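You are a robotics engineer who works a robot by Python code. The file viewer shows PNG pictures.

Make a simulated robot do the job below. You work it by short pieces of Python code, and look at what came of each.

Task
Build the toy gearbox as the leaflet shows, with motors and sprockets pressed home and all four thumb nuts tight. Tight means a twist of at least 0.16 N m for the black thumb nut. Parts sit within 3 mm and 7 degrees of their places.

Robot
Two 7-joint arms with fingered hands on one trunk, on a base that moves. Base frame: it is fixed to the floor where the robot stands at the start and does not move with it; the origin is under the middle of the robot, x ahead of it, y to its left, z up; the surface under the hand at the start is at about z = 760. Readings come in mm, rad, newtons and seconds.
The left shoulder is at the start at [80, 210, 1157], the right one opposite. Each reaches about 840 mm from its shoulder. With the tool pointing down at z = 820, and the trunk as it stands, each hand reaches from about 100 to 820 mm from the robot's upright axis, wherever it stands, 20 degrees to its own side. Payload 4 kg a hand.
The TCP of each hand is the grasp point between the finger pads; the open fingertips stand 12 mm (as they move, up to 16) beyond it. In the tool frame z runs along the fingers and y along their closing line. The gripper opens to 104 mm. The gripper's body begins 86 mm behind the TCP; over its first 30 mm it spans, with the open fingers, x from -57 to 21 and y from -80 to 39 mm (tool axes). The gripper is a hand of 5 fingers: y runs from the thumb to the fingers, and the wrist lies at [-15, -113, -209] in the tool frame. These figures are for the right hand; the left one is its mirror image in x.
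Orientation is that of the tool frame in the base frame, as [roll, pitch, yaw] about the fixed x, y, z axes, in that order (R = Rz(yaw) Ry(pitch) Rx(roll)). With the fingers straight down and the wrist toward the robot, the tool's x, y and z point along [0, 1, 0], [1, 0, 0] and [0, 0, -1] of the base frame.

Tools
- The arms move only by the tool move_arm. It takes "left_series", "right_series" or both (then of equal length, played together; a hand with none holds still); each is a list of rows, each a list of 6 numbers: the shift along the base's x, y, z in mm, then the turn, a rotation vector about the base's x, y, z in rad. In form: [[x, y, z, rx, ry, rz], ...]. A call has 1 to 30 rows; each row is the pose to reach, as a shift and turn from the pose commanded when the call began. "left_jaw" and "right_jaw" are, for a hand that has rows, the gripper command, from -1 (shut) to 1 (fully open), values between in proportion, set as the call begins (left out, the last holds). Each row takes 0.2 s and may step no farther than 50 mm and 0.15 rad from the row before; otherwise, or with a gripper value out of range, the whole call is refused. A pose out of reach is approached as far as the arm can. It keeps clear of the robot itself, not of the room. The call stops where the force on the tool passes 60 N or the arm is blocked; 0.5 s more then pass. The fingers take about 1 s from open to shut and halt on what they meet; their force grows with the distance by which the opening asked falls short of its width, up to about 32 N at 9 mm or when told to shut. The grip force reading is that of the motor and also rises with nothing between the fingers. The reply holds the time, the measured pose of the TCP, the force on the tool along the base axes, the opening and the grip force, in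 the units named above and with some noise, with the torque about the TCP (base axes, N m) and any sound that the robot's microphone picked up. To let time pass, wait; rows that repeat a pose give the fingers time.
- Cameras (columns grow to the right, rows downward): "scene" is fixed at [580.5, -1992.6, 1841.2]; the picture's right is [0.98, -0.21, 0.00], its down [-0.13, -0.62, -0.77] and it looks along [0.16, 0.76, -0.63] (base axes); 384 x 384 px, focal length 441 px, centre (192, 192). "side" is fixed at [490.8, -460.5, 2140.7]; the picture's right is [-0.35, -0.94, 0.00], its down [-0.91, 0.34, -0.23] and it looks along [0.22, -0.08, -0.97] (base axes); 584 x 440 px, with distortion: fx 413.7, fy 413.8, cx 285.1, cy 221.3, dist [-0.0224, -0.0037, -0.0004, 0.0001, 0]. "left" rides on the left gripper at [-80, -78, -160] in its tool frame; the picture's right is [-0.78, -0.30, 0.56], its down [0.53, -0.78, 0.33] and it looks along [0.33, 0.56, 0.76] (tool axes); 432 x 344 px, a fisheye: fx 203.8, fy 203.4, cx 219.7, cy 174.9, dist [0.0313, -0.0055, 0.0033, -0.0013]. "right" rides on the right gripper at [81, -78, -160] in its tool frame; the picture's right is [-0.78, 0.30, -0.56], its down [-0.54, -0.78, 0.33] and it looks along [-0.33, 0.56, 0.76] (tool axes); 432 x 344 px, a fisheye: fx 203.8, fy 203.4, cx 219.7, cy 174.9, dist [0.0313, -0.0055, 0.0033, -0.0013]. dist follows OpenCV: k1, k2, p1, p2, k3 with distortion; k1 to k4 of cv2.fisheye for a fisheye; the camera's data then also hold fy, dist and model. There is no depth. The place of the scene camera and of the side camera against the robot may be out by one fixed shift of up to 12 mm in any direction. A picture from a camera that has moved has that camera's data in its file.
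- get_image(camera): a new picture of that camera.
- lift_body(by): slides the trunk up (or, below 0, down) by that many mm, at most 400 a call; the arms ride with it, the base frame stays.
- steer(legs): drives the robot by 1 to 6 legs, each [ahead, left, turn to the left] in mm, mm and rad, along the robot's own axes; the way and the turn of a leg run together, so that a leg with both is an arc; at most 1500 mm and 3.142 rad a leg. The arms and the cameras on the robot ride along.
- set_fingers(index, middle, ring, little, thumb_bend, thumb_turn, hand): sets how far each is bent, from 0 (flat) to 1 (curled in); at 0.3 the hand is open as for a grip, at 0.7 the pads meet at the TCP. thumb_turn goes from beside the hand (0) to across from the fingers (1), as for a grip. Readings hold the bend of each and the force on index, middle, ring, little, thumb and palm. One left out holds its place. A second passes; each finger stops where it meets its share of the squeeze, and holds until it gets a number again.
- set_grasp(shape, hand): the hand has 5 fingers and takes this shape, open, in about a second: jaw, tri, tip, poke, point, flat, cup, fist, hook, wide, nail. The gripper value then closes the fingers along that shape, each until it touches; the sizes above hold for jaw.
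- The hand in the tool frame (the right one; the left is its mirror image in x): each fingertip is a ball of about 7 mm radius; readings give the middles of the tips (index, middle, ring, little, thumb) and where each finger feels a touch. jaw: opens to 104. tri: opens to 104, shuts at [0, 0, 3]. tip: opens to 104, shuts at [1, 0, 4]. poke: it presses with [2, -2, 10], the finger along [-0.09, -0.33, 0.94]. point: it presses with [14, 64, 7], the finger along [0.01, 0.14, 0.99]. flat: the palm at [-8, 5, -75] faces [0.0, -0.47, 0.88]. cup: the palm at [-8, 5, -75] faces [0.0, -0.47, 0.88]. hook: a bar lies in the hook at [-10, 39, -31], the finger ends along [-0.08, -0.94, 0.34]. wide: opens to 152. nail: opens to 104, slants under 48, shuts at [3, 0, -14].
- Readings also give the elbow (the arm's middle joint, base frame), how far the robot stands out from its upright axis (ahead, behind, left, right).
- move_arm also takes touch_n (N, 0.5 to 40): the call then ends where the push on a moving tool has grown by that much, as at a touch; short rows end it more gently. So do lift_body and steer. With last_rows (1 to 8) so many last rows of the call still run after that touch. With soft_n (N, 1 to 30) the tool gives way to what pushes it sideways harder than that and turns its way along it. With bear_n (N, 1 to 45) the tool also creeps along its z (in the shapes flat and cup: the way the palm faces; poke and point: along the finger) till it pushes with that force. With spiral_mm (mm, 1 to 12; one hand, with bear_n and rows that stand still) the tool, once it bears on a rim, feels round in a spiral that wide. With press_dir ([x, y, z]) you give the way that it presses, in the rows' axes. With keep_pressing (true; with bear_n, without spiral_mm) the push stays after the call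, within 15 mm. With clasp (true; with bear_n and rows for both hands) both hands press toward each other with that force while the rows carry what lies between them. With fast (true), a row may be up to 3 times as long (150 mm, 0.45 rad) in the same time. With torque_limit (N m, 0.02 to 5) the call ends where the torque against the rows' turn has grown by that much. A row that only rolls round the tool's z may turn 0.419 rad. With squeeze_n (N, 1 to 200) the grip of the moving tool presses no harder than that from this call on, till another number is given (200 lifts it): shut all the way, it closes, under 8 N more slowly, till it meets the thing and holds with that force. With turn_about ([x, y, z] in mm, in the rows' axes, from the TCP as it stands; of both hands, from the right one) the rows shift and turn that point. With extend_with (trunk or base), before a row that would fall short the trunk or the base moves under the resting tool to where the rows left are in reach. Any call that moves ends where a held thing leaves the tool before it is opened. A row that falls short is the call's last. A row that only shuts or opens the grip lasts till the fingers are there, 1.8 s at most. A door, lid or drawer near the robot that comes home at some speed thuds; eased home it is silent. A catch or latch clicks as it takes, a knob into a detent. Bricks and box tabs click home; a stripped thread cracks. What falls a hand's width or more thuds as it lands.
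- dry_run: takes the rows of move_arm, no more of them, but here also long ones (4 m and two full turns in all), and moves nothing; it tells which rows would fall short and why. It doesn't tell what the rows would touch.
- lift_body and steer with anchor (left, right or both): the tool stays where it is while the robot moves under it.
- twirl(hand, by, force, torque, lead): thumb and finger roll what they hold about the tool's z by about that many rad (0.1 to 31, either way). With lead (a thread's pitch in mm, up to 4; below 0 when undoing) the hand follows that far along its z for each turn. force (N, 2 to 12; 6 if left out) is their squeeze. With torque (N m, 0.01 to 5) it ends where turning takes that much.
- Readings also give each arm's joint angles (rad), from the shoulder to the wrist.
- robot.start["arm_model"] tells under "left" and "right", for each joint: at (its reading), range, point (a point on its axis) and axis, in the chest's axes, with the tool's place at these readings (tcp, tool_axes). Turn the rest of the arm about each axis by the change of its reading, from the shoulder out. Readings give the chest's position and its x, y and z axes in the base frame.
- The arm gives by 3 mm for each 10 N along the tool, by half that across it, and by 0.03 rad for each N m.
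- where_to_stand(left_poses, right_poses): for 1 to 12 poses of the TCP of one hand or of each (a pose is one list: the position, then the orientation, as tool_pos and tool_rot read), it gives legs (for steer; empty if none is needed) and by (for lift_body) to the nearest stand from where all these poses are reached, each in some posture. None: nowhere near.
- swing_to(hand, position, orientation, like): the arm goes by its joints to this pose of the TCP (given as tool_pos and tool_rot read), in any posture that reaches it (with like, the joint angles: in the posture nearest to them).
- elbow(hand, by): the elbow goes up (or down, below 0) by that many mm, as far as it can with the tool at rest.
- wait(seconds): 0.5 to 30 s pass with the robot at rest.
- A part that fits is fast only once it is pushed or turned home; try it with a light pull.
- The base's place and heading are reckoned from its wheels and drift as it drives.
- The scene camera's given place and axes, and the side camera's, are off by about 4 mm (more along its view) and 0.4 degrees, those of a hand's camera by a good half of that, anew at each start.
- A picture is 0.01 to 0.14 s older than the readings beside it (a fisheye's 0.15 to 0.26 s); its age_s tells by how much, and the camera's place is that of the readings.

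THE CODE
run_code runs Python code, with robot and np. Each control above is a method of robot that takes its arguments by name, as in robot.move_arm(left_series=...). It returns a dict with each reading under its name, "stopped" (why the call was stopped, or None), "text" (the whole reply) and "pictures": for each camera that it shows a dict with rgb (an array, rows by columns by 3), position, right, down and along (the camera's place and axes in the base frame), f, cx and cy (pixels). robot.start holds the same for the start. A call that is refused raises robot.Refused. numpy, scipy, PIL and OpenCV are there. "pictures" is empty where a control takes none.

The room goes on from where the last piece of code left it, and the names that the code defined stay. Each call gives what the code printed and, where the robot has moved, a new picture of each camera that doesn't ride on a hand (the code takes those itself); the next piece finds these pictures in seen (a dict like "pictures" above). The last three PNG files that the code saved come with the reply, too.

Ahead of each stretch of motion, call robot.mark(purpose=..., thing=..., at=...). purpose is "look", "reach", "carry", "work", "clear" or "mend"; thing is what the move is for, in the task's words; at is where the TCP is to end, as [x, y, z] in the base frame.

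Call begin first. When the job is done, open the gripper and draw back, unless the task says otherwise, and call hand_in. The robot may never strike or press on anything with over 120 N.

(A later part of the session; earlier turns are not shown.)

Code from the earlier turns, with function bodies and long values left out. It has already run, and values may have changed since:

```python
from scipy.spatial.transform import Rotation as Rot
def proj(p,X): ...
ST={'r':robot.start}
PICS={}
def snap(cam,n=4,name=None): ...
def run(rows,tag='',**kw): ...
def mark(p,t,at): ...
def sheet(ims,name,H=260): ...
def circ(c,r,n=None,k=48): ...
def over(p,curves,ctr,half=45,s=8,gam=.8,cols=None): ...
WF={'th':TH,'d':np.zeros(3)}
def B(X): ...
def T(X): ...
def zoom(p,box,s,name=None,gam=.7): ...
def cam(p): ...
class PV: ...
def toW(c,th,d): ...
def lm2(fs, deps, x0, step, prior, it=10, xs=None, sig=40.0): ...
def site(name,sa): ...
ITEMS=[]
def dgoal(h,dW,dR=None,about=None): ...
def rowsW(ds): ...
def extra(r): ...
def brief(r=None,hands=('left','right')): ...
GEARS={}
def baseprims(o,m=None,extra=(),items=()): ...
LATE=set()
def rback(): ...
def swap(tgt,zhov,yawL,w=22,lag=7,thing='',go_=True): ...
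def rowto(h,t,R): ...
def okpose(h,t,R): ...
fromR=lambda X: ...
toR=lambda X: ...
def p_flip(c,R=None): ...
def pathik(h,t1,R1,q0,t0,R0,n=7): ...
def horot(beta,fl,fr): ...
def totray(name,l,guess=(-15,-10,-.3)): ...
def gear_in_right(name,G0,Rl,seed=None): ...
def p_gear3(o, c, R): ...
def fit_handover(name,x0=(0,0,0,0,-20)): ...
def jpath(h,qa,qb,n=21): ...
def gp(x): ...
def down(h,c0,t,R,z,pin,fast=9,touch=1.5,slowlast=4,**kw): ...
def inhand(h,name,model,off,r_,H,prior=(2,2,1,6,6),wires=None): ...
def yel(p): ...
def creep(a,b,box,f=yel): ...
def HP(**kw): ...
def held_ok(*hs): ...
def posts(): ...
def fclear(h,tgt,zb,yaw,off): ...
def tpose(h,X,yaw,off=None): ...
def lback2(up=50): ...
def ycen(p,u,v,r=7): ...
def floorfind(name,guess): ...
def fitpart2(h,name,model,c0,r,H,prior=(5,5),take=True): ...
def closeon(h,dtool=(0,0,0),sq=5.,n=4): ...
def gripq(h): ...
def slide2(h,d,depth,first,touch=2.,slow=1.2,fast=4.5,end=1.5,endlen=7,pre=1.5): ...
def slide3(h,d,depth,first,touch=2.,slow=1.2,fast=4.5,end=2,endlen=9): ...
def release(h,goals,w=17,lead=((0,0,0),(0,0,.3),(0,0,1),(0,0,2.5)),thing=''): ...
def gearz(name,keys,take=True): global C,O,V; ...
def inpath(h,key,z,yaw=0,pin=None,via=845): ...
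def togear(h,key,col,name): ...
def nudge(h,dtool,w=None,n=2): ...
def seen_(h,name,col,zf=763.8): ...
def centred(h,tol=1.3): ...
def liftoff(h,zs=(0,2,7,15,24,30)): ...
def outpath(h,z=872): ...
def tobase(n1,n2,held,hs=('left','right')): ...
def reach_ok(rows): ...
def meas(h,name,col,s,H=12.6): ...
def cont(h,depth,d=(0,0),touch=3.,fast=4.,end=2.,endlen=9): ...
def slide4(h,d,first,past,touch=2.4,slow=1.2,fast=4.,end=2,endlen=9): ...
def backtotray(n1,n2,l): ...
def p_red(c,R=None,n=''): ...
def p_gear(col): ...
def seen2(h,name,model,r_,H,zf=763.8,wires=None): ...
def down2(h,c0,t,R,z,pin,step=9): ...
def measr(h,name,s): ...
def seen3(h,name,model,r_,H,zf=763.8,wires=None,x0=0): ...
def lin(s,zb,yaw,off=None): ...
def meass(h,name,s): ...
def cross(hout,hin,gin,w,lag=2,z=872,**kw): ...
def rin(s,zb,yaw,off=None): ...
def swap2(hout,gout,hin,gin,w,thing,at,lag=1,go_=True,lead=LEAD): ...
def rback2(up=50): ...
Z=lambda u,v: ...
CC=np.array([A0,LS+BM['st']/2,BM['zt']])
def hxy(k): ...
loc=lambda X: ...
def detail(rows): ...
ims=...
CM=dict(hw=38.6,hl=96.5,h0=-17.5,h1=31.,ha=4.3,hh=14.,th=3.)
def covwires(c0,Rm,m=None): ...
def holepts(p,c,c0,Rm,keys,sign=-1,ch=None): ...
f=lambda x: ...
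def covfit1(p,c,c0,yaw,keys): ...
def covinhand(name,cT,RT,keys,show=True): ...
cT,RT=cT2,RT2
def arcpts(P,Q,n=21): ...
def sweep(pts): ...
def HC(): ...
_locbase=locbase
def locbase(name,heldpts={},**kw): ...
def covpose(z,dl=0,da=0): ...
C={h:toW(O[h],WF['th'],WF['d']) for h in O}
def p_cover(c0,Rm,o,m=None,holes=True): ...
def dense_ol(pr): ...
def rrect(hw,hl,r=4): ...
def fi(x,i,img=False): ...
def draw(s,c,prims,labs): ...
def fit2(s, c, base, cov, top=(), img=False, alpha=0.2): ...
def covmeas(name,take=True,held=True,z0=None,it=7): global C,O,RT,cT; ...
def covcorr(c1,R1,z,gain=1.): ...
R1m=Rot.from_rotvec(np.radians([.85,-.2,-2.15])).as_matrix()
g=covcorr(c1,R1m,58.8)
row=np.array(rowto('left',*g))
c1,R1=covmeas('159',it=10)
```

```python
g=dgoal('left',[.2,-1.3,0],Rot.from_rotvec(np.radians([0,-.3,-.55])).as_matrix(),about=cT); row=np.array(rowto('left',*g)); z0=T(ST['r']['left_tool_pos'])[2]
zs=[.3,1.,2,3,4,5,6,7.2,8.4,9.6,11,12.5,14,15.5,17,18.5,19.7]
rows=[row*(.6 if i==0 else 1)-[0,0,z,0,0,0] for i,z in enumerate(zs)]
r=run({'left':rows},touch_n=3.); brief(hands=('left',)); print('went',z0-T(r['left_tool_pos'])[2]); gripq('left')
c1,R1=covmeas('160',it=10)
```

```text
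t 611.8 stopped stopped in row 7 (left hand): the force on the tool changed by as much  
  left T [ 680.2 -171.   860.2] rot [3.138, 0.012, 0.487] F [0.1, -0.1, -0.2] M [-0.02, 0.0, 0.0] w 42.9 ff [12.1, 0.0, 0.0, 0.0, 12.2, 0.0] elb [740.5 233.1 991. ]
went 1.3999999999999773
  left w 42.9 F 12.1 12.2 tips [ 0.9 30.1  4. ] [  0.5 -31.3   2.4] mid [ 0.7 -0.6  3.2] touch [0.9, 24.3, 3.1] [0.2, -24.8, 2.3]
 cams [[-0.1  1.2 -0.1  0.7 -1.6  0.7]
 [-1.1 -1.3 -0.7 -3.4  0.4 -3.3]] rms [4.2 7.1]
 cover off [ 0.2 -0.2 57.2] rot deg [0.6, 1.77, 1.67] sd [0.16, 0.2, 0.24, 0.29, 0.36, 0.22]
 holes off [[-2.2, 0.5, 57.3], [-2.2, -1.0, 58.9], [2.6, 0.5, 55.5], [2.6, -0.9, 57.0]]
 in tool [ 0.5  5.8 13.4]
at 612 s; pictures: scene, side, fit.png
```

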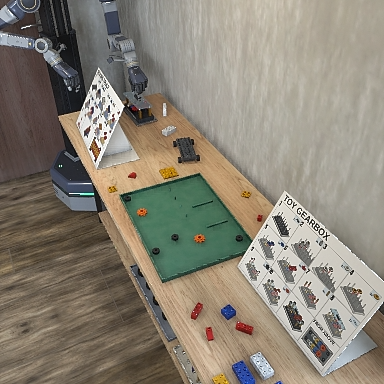

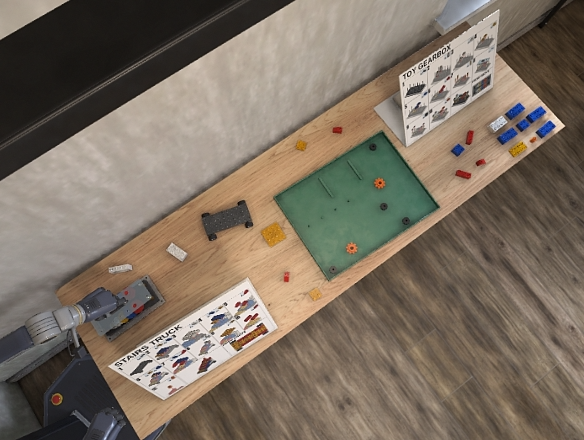

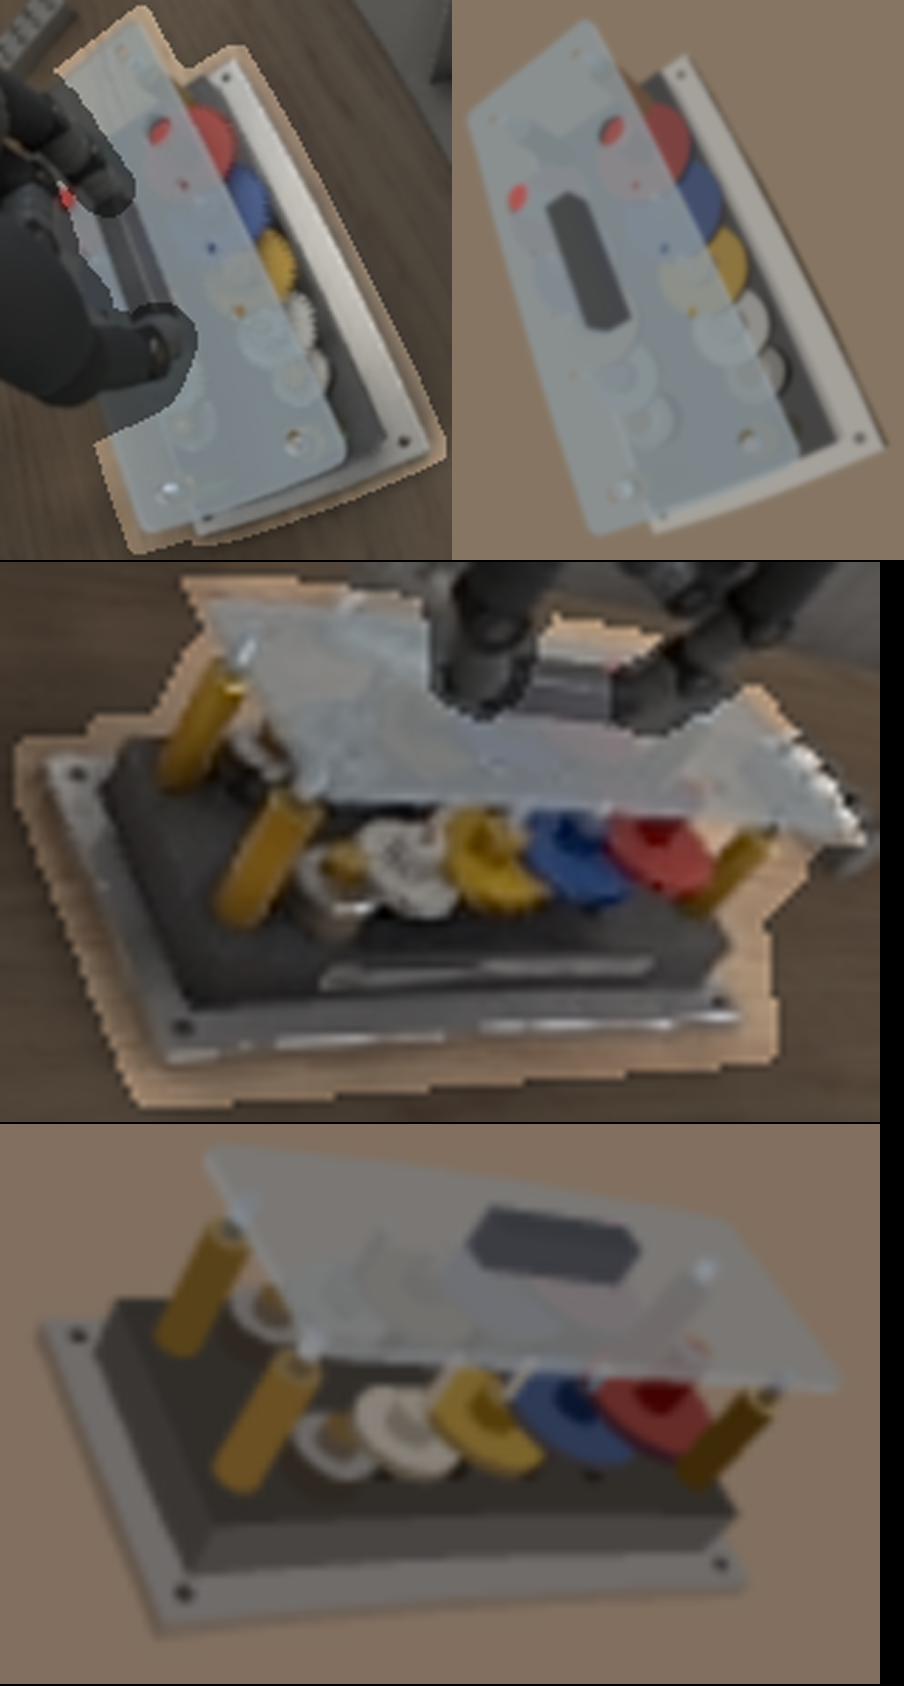

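```python
g=dgoal('left',[-.3,.2,0],Rot.from_rotvec(np.radians([-.3,-.8,-1.5])).as_matrix(),about=cT); row=np.array(rowto('left',*g)); z0=T(ST['r']['left_tool_pos'])[2]
r=run({'left':[row*k for k in(.2,.4,.6,.8,1,1,1,1)]},bear_n=2.); brief(hands=('left',)); extra(r); print('went',z0-T(r['left_tool_pos'])[2]); gripq('left')
c1,R1=covmeas('161',it=10)
```

```text
t 613.6 stopped   
  left T [ 679.2 -169.5  855. ] rot [3.129, -0.004, 0.466] F [-0.1, 0.1, 0.6] M [0.0, 0.01, 0.06] w 42.9 ff [11.2, 0.0, 0.0, 0.1, 11.9, 0.0] elb [741.2 232.8 989.9]
['stops so far: 1']
went 5.2000000000000455
  left w 42.9 F 11.2 11.9 tips [ 1.9 27.4  4.1] [  1.  -32.    1.6] mid [ 1.4 -2.3  2.8] touch [0.6, 23.7, 4.3] [0.4, -25.8, 2.9]
 cams [[-0.2  0.2  0.4  3.8 -5.9  3.2]
 [-1.1 -1.2 -0.4 -3.1  1.6 -3.7]] rms [4.3 6.8]
 cover off [ 0.  -0.4 53.5] rot deg [-0.49, -0.32, -0.16] sd [0.13, 0.17, 0.22, 0.24, 0.31, 0.15]
 holes off [[0.3, -0.5, 52.9], [0.3, -0.3, 52.6], [-0.2, -0.5, 54.3], [-0.2, -0.3, 54.0]]
 in tool [ 1.2  5.7 13.3]
at 614 s; pictures: scene, side, fit.png
```

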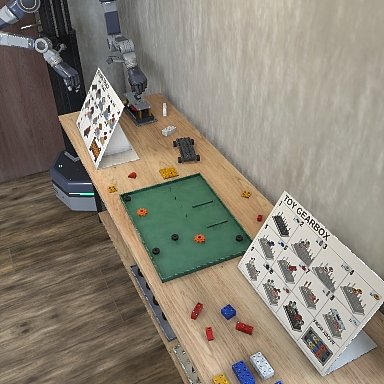

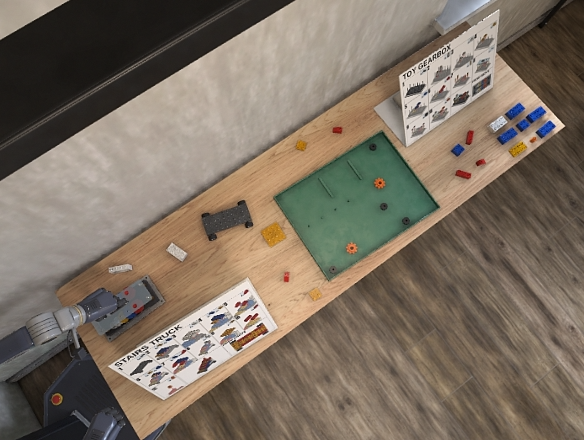

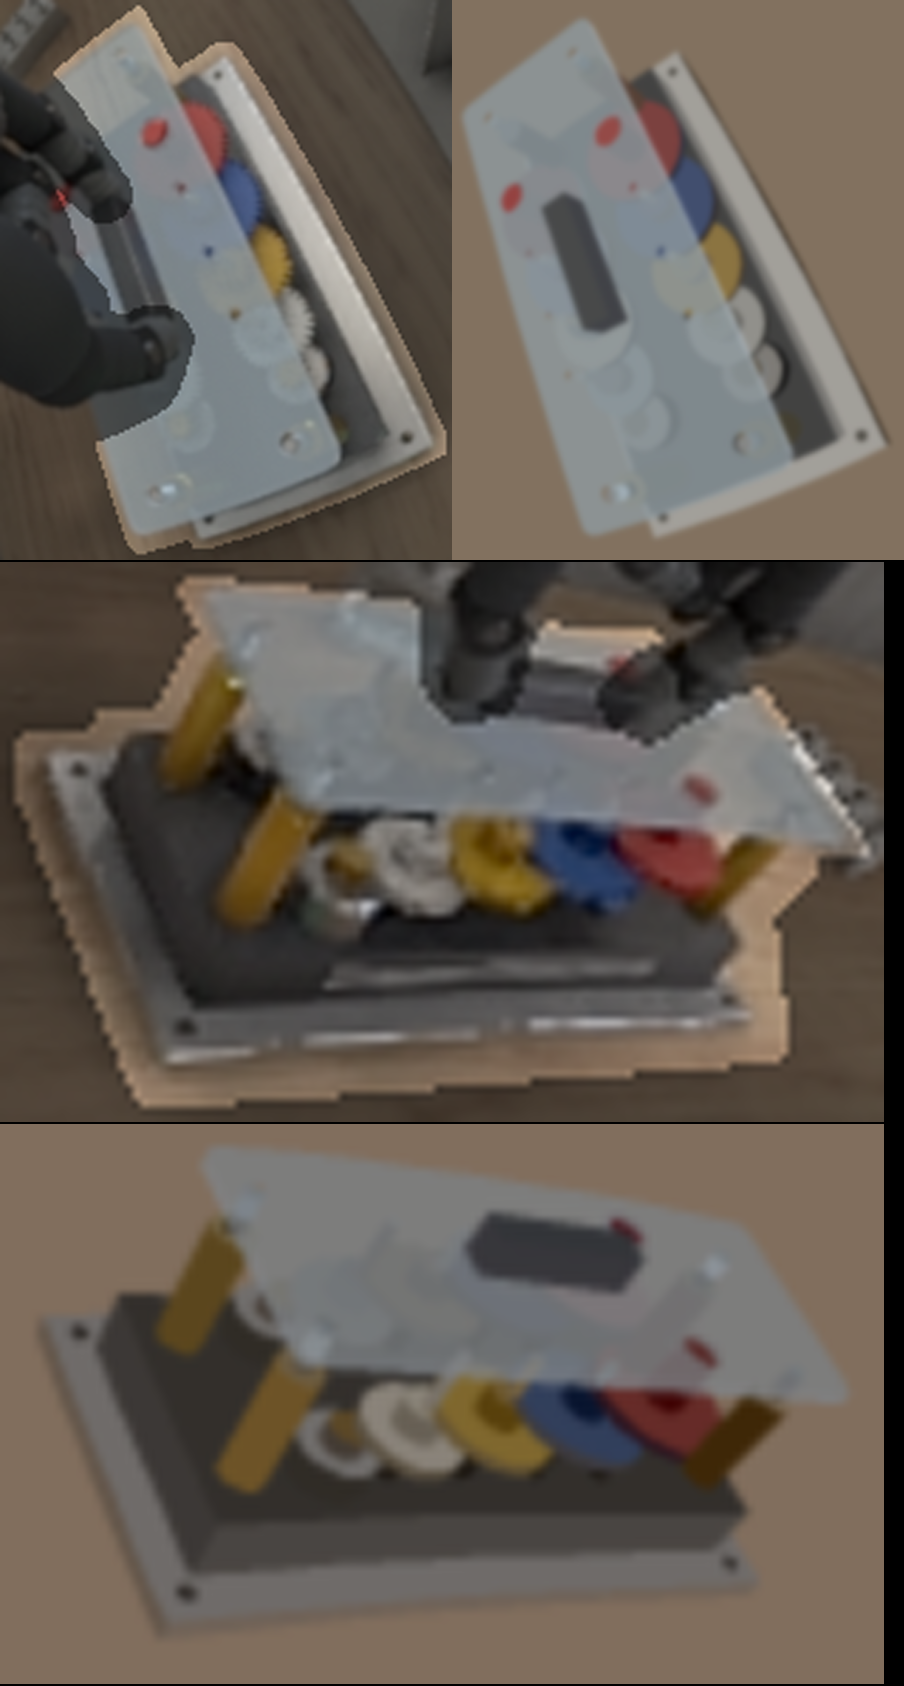

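```python
z0=T(ST['r']['left_tool_pos'])[2]
r=run({'left':rowsW([[0,0,-z] for z in(1.2,2.6,4,5.5,7,8.5,10,11.5,12.8,14)])},touch_n=4.); brief(hands=('left',)); print('went',z0-T(r['left_tool_pos'])[2]); gripq('left')
c1,R1=covmeas('162',it=10)
```

```text
t 616.2 stopped stopped in row 10 (left hand): the force on the tool changed by as muc  
  left T [ 679.7 -170.3  844.9] rot [3.131, -0.004, 0.464] F [0.2, 0.5, 0.8] M [0.0, -0.02, 0.02] w 43.3 ff [11.5, 0.0, 0.0, 0.1, 11.7, 0.0] elb [738.6 239.3 990.6]
went 10.100000000000023
  left w 43.3 F 11.5 11.7 tips [ 1.9 27.4  4.1] [  0.6 -30.9   2.7] mid [ 1.2 -1.8  3.4] touch [0.7, 23.5, 4.0] [1.3, -26.5, 3.6]
 cams [[-0.4  0.3 -0.  -0.5 -2.1 -0.4]
 [-0.9 -1.4 -0.7 -3.   3.4 -3.8]] rms [4.5 6.9]
 cover off [ 0.3  0.6 43.3] rot deg [-0.75, -0.5, -0.55] sd [0.13, 0.16, 0.19, 0.23, 0.27, 0.17]
 holes off [[1.1, 0.4, 42.4], [1.1, 0.8, 42.0], [-0.5, 0.4, 44.6], [-0.5, 0.8, 44.2]]
 in tool [ 0.9  4.8 12.6]
at 616 s; pictures: scene, side, fit.png
```

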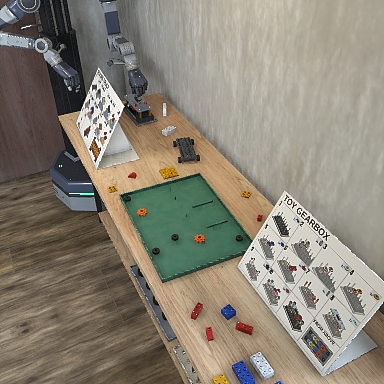

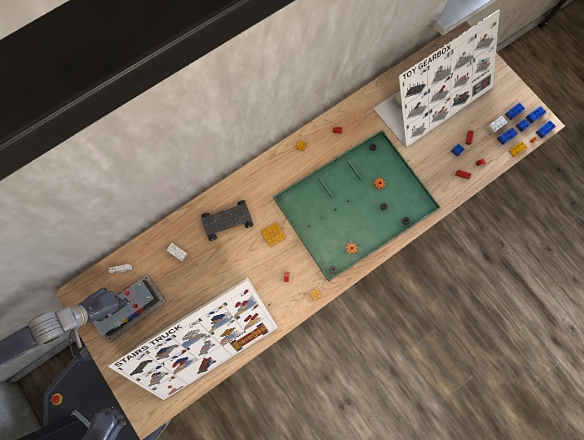

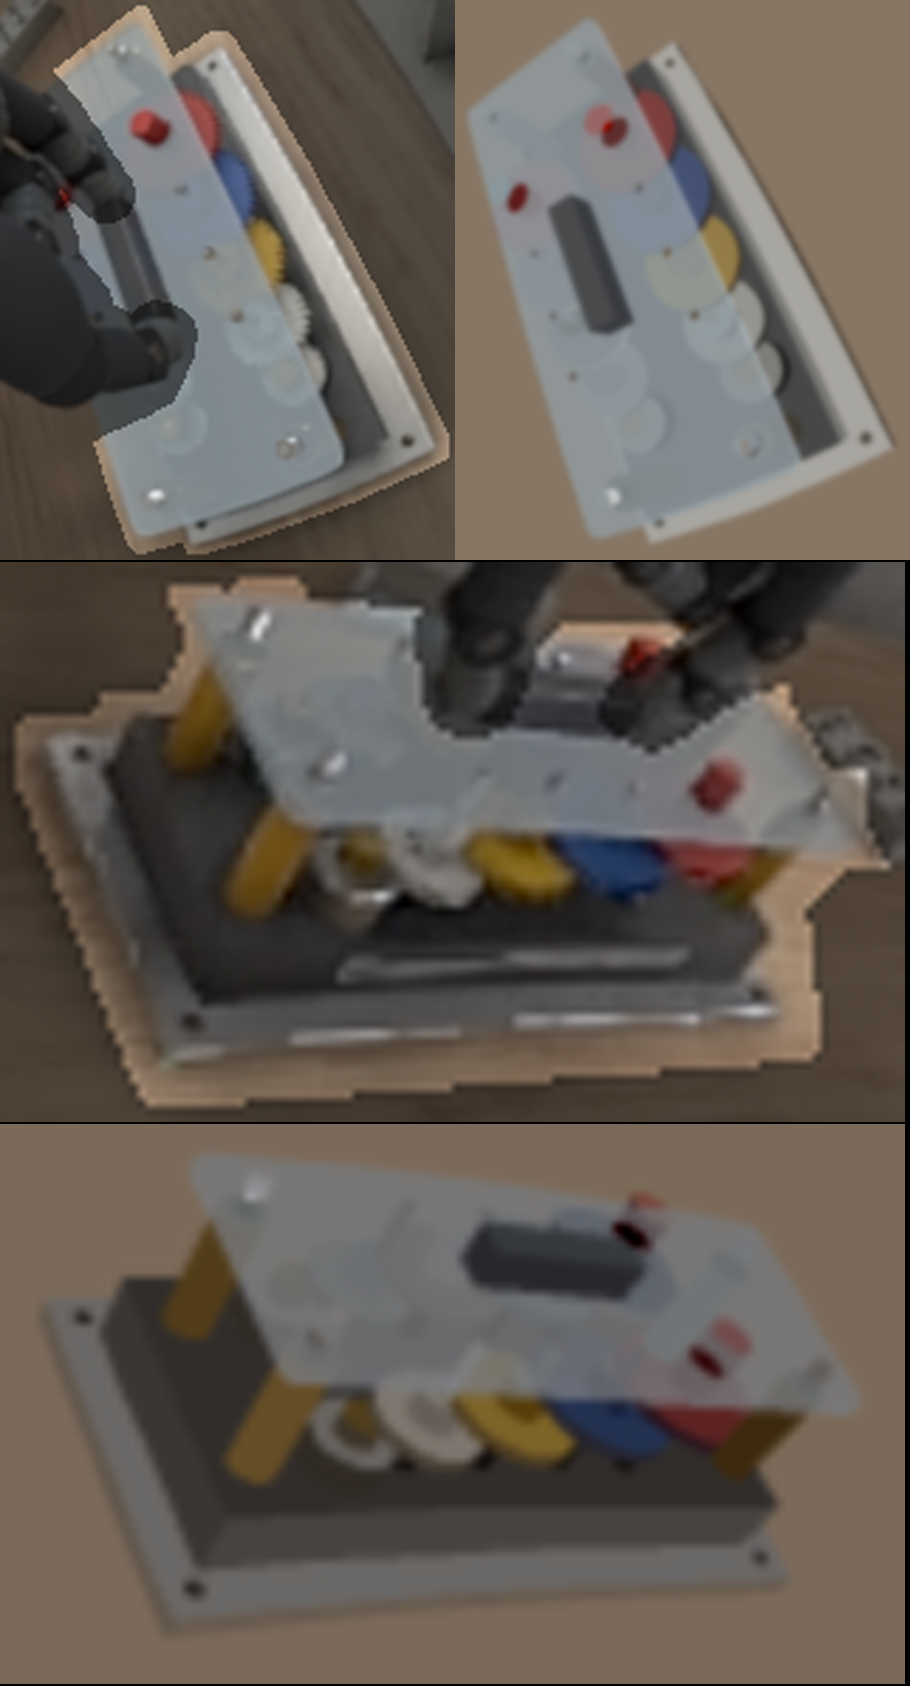

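```python
import inspect
brief(ST['r'])
```

```text
t 616.2 stopped stopped in row 10 (left hand): the force on the tool changed by as muc  
  left T [ 679.7 -170.3  844.9] rot [3.131, -0.004, 0.464] F [0.2, 0.5, 0.8] M [0.0, -0.02, 0.02] w 43.3 ff [11.5, 0.0, 0.0, 0.1, 11.7, 0.0] elb [738.6 239.3 990.6]
  right T [415.1  -5.1 889.5] rot [3.14, -0.001, 1.14] F [0.0, 0.2, 1.1] M [0.0, 0.01, 0.01] w 23.5 ff [0.0, 0.0, 0.1, 0.0, 0.0, 0.1] elb [  75.5  230.9 1129. ]
at 616 s; pictures: none, as the robot has not moved
```

```python
mark('carry','cover',B([679.7,-170.3,842]))
g=dgoal('left',[0,0,0],Rot.from_rotvec([np.radians(.7),0,0]).as_matrix())
row=np.array(rowto('left',*g))
rows=[row*k for k in(.3,.6,1,1,1,1)]
r=run({'left':rows},bear_n=6); brief(hands=('left',)); extra(r); gripq('left')
c1,R1=covmeas('163')
```

```text
t 617.5 stopped   
  left T [ 680.2 -170.6  844.2] rot [3.141, -0.001, 0.458] F [-1.1, 1.6, 5.0] M [-0.01, -0.05, 0.04] w 43.3 ff [12.4, 0.1, 0.1, 0.0, 13.0, 0.0] elb [740.1 233.4 990. ]
['stops so far: 1']
  left w 43.3 F 12.4 13.0 tips [ 1.9 27.4  4.1] [  0.1 -30.5   2.7] mid [ 1.  -1.6  3.4] touch [-0.2, 23.8, 4.5] [1.4, -25.9, 3.1]
 cams [[-0.9  0.3 -0.2 -0.8 -5.9  1. ]
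 [-1.1 -1.2  0.1 -2.6 -1.3 -7. ]] rms [4.4 7. ]
 cover off [ 0.1  0.7 43.5] rot deg [-0.34, -0.08, -0.42] sd [0.15, 0.15, 0.2, 0.22, 0.3, 0.16]
 holes off [[0.7, 0.5, 43.1], [0.7, 0.8, 43.0], [-0.5, 0.5, 44.1], [-0.5, 0.8, 44.0]]
 in tool [ 0.9  4.6 11.6]
at 618 s; pictures: scene, side, fit.png
```

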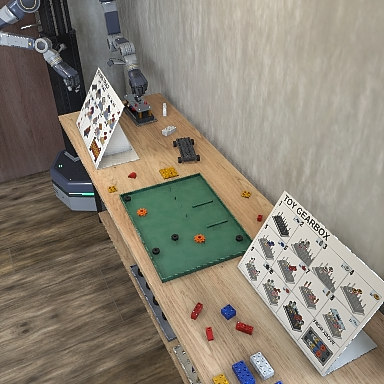

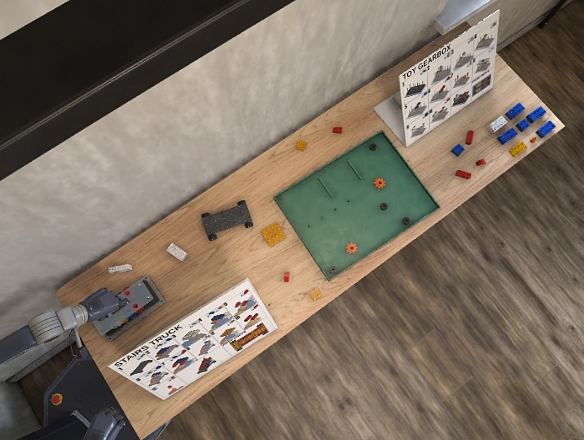

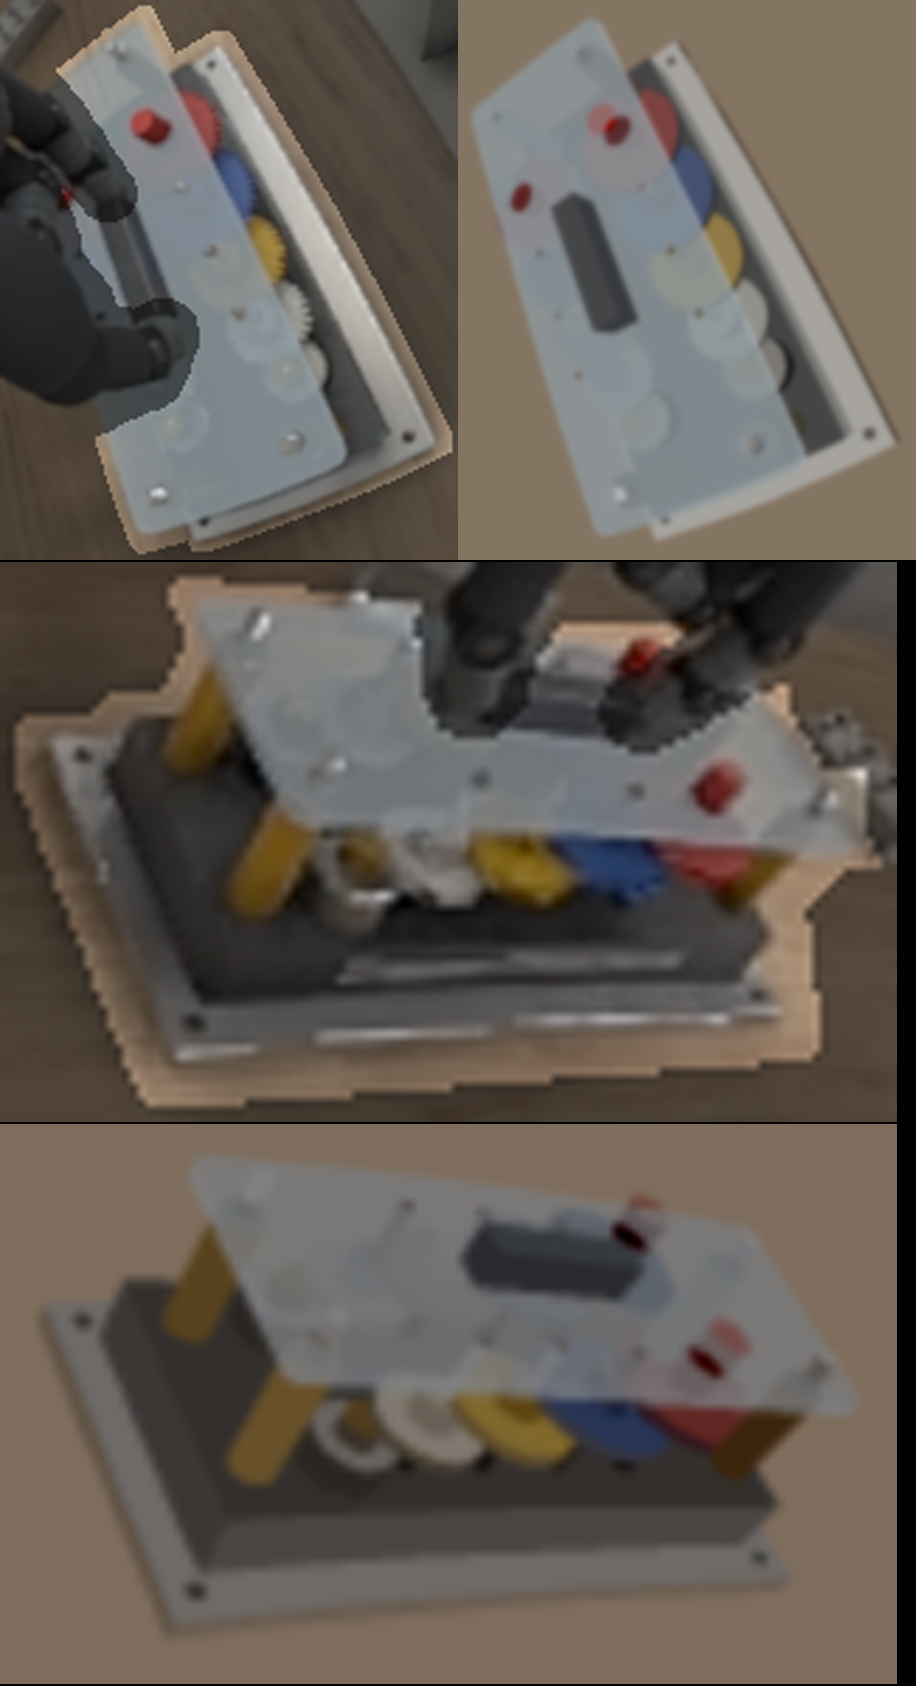

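```python
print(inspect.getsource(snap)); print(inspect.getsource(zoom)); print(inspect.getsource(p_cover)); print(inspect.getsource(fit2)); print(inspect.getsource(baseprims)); print(CM, ITEMS, GEARS, LATE)
L=snap('left',12,'l164'); Rr=snap('right',12,'r164')
for h in ('left','right'):
    c=C[h]; print(h,c['position'], proj(c,np.array([site('stud0',1)+[0,0,45],site('stud0',-1)+[0,0,45],site('stud1',1)+[0,0,45],site('stud1',-1)+[0,0,45]])).round(1))
```

```text
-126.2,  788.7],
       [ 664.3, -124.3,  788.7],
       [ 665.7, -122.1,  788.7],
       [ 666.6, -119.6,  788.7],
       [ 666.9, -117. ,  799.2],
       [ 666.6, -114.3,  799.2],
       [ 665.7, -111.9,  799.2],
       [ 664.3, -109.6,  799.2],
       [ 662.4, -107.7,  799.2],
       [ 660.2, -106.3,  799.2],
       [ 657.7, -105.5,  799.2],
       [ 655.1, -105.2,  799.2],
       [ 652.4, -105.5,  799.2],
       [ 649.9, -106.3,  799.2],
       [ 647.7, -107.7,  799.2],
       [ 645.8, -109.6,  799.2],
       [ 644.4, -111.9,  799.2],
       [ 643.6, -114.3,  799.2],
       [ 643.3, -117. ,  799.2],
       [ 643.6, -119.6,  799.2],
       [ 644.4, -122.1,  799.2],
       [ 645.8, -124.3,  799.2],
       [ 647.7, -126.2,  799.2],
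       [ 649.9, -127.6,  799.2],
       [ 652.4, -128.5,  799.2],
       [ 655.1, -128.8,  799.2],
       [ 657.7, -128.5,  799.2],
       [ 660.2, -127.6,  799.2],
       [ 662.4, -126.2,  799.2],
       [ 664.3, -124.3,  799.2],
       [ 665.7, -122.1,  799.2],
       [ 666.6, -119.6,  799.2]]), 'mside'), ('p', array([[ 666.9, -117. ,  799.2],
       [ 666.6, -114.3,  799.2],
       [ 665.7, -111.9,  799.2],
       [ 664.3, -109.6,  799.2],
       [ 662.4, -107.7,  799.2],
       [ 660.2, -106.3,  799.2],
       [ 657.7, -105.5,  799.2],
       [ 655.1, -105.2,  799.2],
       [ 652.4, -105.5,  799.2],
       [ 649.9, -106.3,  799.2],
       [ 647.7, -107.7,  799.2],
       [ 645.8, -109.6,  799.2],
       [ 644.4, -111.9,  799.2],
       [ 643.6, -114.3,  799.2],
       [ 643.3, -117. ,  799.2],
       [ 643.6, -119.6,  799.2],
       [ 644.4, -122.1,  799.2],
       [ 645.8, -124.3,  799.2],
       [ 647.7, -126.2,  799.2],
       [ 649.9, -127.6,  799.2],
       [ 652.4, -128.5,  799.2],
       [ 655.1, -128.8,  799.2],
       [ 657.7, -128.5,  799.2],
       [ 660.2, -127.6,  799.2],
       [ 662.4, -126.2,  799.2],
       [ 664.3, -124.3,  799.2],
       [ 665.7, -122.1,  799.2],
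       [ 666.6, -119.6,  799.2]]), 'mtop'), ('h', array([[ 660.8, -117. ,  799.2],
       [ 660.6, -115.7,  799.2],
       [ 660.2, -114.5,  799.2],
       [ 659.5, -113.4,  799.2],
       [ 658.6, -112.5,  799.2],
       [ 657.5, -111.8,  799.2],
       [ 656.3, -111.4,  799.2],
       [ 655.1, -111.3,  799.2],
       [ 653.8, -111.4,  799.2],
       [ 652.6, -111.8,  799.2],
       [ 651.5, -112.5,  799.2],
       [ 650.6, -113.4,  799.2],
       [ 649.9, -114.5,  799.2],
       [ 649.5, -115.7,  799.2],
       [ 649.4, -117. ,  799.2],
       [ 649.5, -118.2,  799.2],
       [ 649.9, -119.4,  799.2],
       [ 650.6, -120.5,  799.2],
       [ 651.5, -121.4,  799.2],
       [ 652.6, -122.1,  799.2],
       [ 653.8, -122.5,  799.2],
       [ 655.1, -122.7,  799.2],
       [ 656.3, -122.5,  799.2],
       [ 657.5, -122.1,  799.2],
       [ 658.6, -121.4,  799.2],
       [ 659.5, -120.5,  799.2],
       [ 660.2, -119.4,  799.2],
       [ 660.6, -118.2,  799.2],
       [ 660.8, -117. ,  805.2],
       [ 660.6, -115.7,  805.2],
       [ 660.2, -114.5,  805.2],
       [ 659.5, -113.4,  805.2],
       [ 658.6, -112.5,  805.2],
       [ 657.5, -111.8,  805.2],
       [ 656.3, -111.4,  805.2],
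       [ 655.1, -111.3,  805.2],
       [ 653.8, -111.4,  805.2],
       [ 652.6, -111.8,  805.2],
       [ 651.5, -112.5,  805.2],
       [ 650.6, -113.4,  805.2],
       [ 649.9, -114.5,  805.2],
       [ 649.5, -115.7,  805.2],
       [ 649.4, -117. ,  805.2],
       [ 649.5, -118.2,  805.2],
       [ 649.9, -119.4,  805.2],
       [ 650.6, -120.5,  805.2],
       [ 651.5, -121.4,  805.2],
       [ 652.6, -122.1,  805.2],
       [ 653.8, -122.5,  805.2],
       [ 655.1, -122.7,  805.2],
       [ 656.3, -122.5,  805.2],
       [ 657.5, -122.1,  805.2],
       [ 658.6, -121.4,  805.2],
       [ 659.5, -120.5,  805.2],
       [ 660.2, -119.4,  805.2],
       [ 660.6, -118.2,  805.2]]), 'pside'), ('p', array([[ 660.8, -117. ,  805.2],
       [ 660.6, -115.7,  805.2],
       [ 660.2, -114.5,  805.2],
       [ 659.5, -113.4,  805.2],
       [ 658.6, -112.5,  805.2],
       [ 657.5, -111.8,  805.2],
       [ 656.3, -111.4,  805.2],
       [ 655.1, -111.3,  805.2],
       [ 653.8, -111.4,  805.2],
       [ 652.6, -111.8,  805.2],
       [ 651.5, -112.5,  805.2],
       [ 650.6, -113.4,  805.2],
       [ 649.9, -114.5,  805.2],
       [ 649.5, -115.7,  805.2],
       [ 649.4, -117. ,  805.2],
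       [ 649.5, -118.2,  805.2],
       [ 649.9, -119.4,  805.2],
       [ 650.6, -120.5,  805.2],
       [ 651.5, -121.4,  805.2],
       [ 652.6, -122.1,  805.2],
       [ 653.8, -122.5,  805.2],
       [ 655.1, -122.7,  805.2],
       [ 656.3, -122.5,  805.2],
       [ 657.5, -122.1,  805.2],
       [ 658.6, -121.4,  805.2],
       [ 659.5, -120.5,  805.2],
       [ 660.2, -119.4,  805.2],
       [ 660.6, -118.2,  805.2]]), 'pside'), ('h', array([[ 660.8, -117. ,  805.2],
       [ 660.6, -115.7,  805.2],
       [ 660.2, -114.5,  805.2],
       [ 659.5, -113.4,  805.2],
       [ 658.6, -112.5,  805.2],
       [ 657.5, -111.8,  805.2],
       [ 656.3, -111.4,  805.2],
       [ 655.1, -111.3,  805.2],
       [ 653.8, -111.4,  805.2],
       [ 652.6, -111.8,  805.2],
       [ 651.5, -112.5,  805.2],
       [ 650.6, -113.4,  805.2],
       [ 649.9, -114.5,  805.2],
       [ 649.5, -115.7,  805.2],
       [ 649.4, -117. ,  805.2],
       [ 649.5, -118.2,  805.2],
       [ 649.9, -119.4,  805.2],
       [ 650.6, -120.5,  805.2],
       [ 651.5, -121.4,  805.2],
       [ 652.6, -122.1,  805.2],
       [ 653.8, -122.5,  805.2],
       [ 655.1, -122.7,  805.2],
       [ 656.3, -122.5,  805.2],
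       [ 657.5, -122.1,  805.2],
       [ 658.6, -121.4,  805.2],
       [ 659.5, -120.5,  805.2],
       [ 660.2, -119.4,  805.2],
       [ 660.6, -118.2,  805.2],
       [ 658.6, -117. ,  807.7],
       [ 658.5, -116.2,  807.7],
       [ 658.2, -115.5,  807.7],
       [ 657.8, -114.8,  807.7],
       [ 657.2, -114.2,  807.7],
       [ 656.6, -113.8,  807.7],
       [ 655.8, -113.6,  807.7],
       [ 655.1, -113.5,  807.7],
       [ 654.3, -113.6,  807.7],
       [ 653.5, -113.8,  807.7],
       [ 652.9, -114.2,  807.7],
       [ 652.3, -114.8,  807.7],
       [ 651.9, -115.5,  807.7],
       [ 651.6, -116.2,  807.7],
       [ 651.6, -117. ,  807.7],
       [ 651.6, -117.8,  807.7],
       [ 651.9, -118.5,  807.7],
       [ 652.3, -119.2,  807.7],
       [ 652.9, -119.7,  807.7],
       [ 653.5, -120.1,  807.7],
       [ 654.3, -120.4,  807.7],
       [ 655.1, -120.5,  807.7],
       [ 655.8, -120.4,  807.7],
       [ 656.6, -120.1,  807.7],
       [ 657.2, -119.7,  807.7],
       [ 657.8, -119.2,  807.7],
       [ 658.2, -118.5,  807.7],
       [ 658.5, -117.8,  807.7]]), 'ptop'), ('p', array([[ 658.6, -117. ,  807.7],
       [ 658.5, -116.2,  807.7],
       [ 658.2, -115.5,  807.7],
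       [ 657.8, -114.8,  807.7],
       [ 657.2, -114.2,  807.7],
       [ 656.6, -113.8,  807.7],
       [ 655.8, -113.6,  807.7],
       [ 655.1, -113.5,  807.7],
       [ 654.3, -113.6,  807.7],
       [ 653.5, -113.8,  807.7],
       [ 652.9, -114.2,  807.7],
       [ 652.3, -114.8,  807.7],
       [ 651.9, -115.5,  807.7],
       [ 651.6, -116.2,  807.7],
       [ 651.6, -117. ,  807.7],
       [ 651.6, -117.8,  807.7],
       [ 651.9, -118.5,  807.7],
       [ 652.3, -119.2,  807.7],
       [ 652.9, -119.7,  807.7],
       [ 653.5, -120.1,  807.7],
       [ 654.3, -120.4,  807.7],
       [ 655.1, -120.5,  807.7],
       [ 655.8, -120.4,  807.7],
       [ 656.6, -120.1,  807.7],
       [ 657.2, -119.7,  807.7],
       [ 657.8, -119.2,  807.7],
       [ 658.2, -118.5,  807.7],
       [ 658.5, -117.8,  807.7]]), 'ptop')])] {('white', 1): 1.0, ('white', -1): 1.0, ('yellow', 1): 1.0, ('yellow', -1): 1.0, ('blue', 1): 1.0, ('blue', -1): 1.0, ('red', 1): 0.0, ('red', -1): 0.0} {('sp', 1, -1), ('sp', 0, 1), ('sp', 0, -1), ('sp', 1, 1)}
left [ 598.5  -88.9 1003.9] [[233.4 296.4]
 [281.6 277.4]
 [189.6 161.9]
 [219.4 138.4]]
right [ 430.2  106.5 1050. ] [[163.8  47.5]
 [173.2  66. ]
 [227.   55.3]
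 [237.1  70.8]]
at 618 s; pictures: none, as the robot has not moved
```

```python
print(CM)
sheet([zoom(L,(215,255,305,320),10),zoom(Rr,(135,35,205,105),10)],'fit.png',700)
sheet([zoom(L,(170,120,250,200),10),zoom(Rr,(195,35,255,95),10)],'fit2.png',700)
```

```text
{'hw': 37.67399633504843, 'hl': 95.6208409241131, 'h0': -17.10523272045161, 'h1': 31.08864381418243, 'ha': 5.1487073564153505, 'hh': 12.61813967293171, 'th': 3.6077176580672696, 'rc': 4.410973642507805, 'rstud': 3.1760108274454564, 'rred': 6.522062513696533}
at 618 s; pictures: fit.png, fit2.png
```

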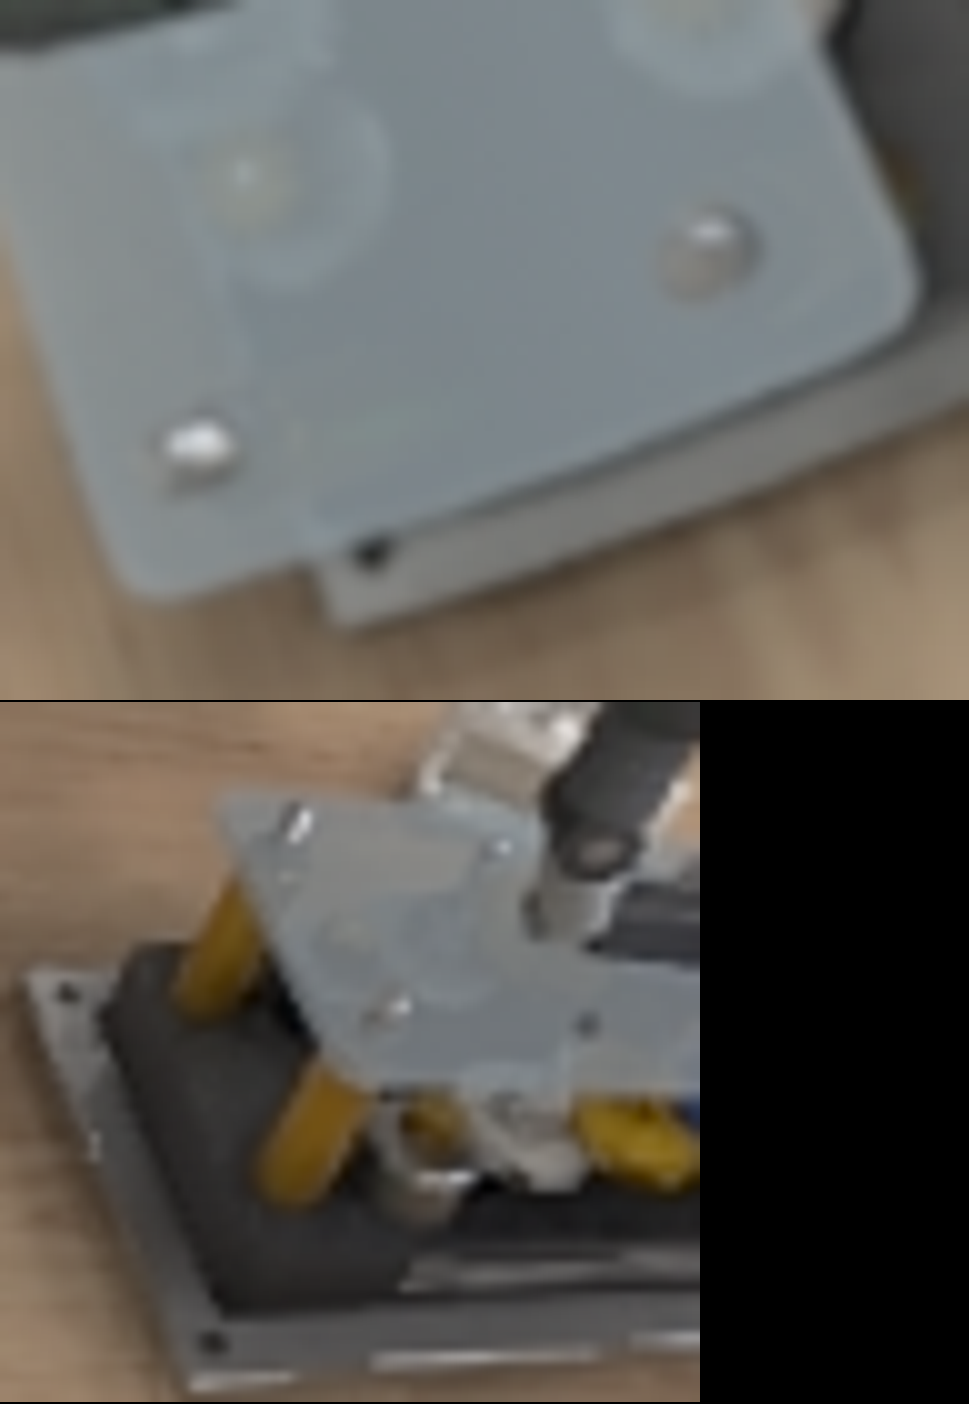

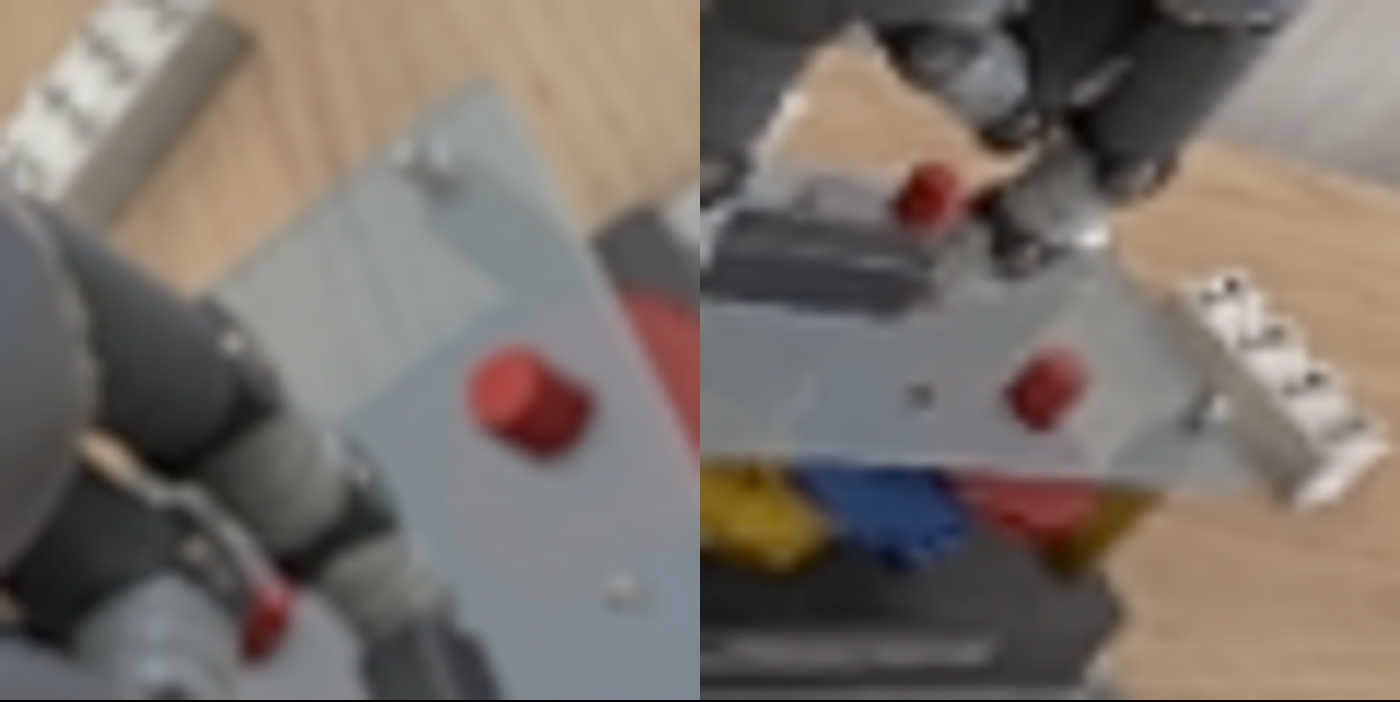

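```python
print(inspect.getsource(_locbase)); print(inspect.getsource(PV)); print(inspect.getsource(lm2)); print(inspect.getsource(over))
ims=[]
for nm in('154','155'):
    for h in('left','right'):
        c=toW(cam(PICS[h[0]+nm]),WF['th'],WF['d']); print(nm,h,c['position'])
        cv=[circ(site(k,sa)+[0,0,z],r) for k in('stud0','stud1') for sa in(1,-1) for z,r in((0,6.3),(38.5,6.3),(50.9,1))]
        ims.append(over(c,cv,CC+[0,0,25],half=55,s=6,gam=.6))
sheet(ims,'fit.png',660)
```

```text
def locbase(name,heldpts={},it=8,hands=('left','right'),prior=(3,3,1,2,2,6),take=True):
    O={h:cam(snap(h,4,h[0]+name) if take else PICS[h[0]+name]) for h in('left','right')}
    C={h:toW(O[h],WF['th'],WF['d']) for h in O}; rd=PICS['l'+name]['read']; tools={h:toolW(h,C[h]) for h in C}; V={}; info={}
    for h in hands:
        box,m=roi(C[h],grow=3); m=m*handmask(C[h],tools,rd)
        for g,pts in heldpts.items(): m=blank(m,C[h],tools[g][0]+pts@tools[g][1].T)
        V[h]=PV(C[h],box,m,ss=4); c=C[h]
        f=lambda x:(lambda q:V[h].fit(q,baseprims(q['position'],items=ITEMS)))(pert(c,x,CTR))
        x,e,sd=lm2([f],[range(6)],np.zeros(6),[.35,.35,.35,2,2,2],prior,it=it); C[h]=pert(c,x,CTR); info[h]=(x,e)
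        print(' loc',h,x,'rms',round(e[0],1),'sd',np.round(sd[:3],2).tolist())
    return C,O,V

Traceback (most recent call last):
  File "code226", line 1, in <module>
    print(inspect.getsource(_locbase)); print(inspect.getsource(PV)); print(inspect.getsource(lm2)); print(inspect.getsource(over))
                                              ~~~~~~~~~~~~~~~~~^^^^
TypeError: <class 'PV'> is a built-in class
at 618 s; pictures: none, as the robot has not moved
```

```python
ims=[]
for nm in('154','155'):
    for h in('left','right'):
        c=toW(cam(PICS[h[0]+nm]),WF['th'],WF['d']); print(nm,h,c['position'])
        cv=[circ(site(k,sa)+[0,0,z],r) for k in('stud0','stud1') for sa in(1,-1) for z,r in((0,6.3),(38.5,6.3),(50.9,1))]
        ims.append(over(c,cv,CC+[0,0,25],half=55,s=6,gam=.6))
sheet(ims,'fit.png',660)
```

```text
154 left [ 689.5  183.1 1061.2]
154 right [ 440.1   80.3 1051.8]
155 left [ 691.5  183.1 1059.8]
155 right [ 702.5    7.  1042.8]
at 618 s; pictures: fit.png
```

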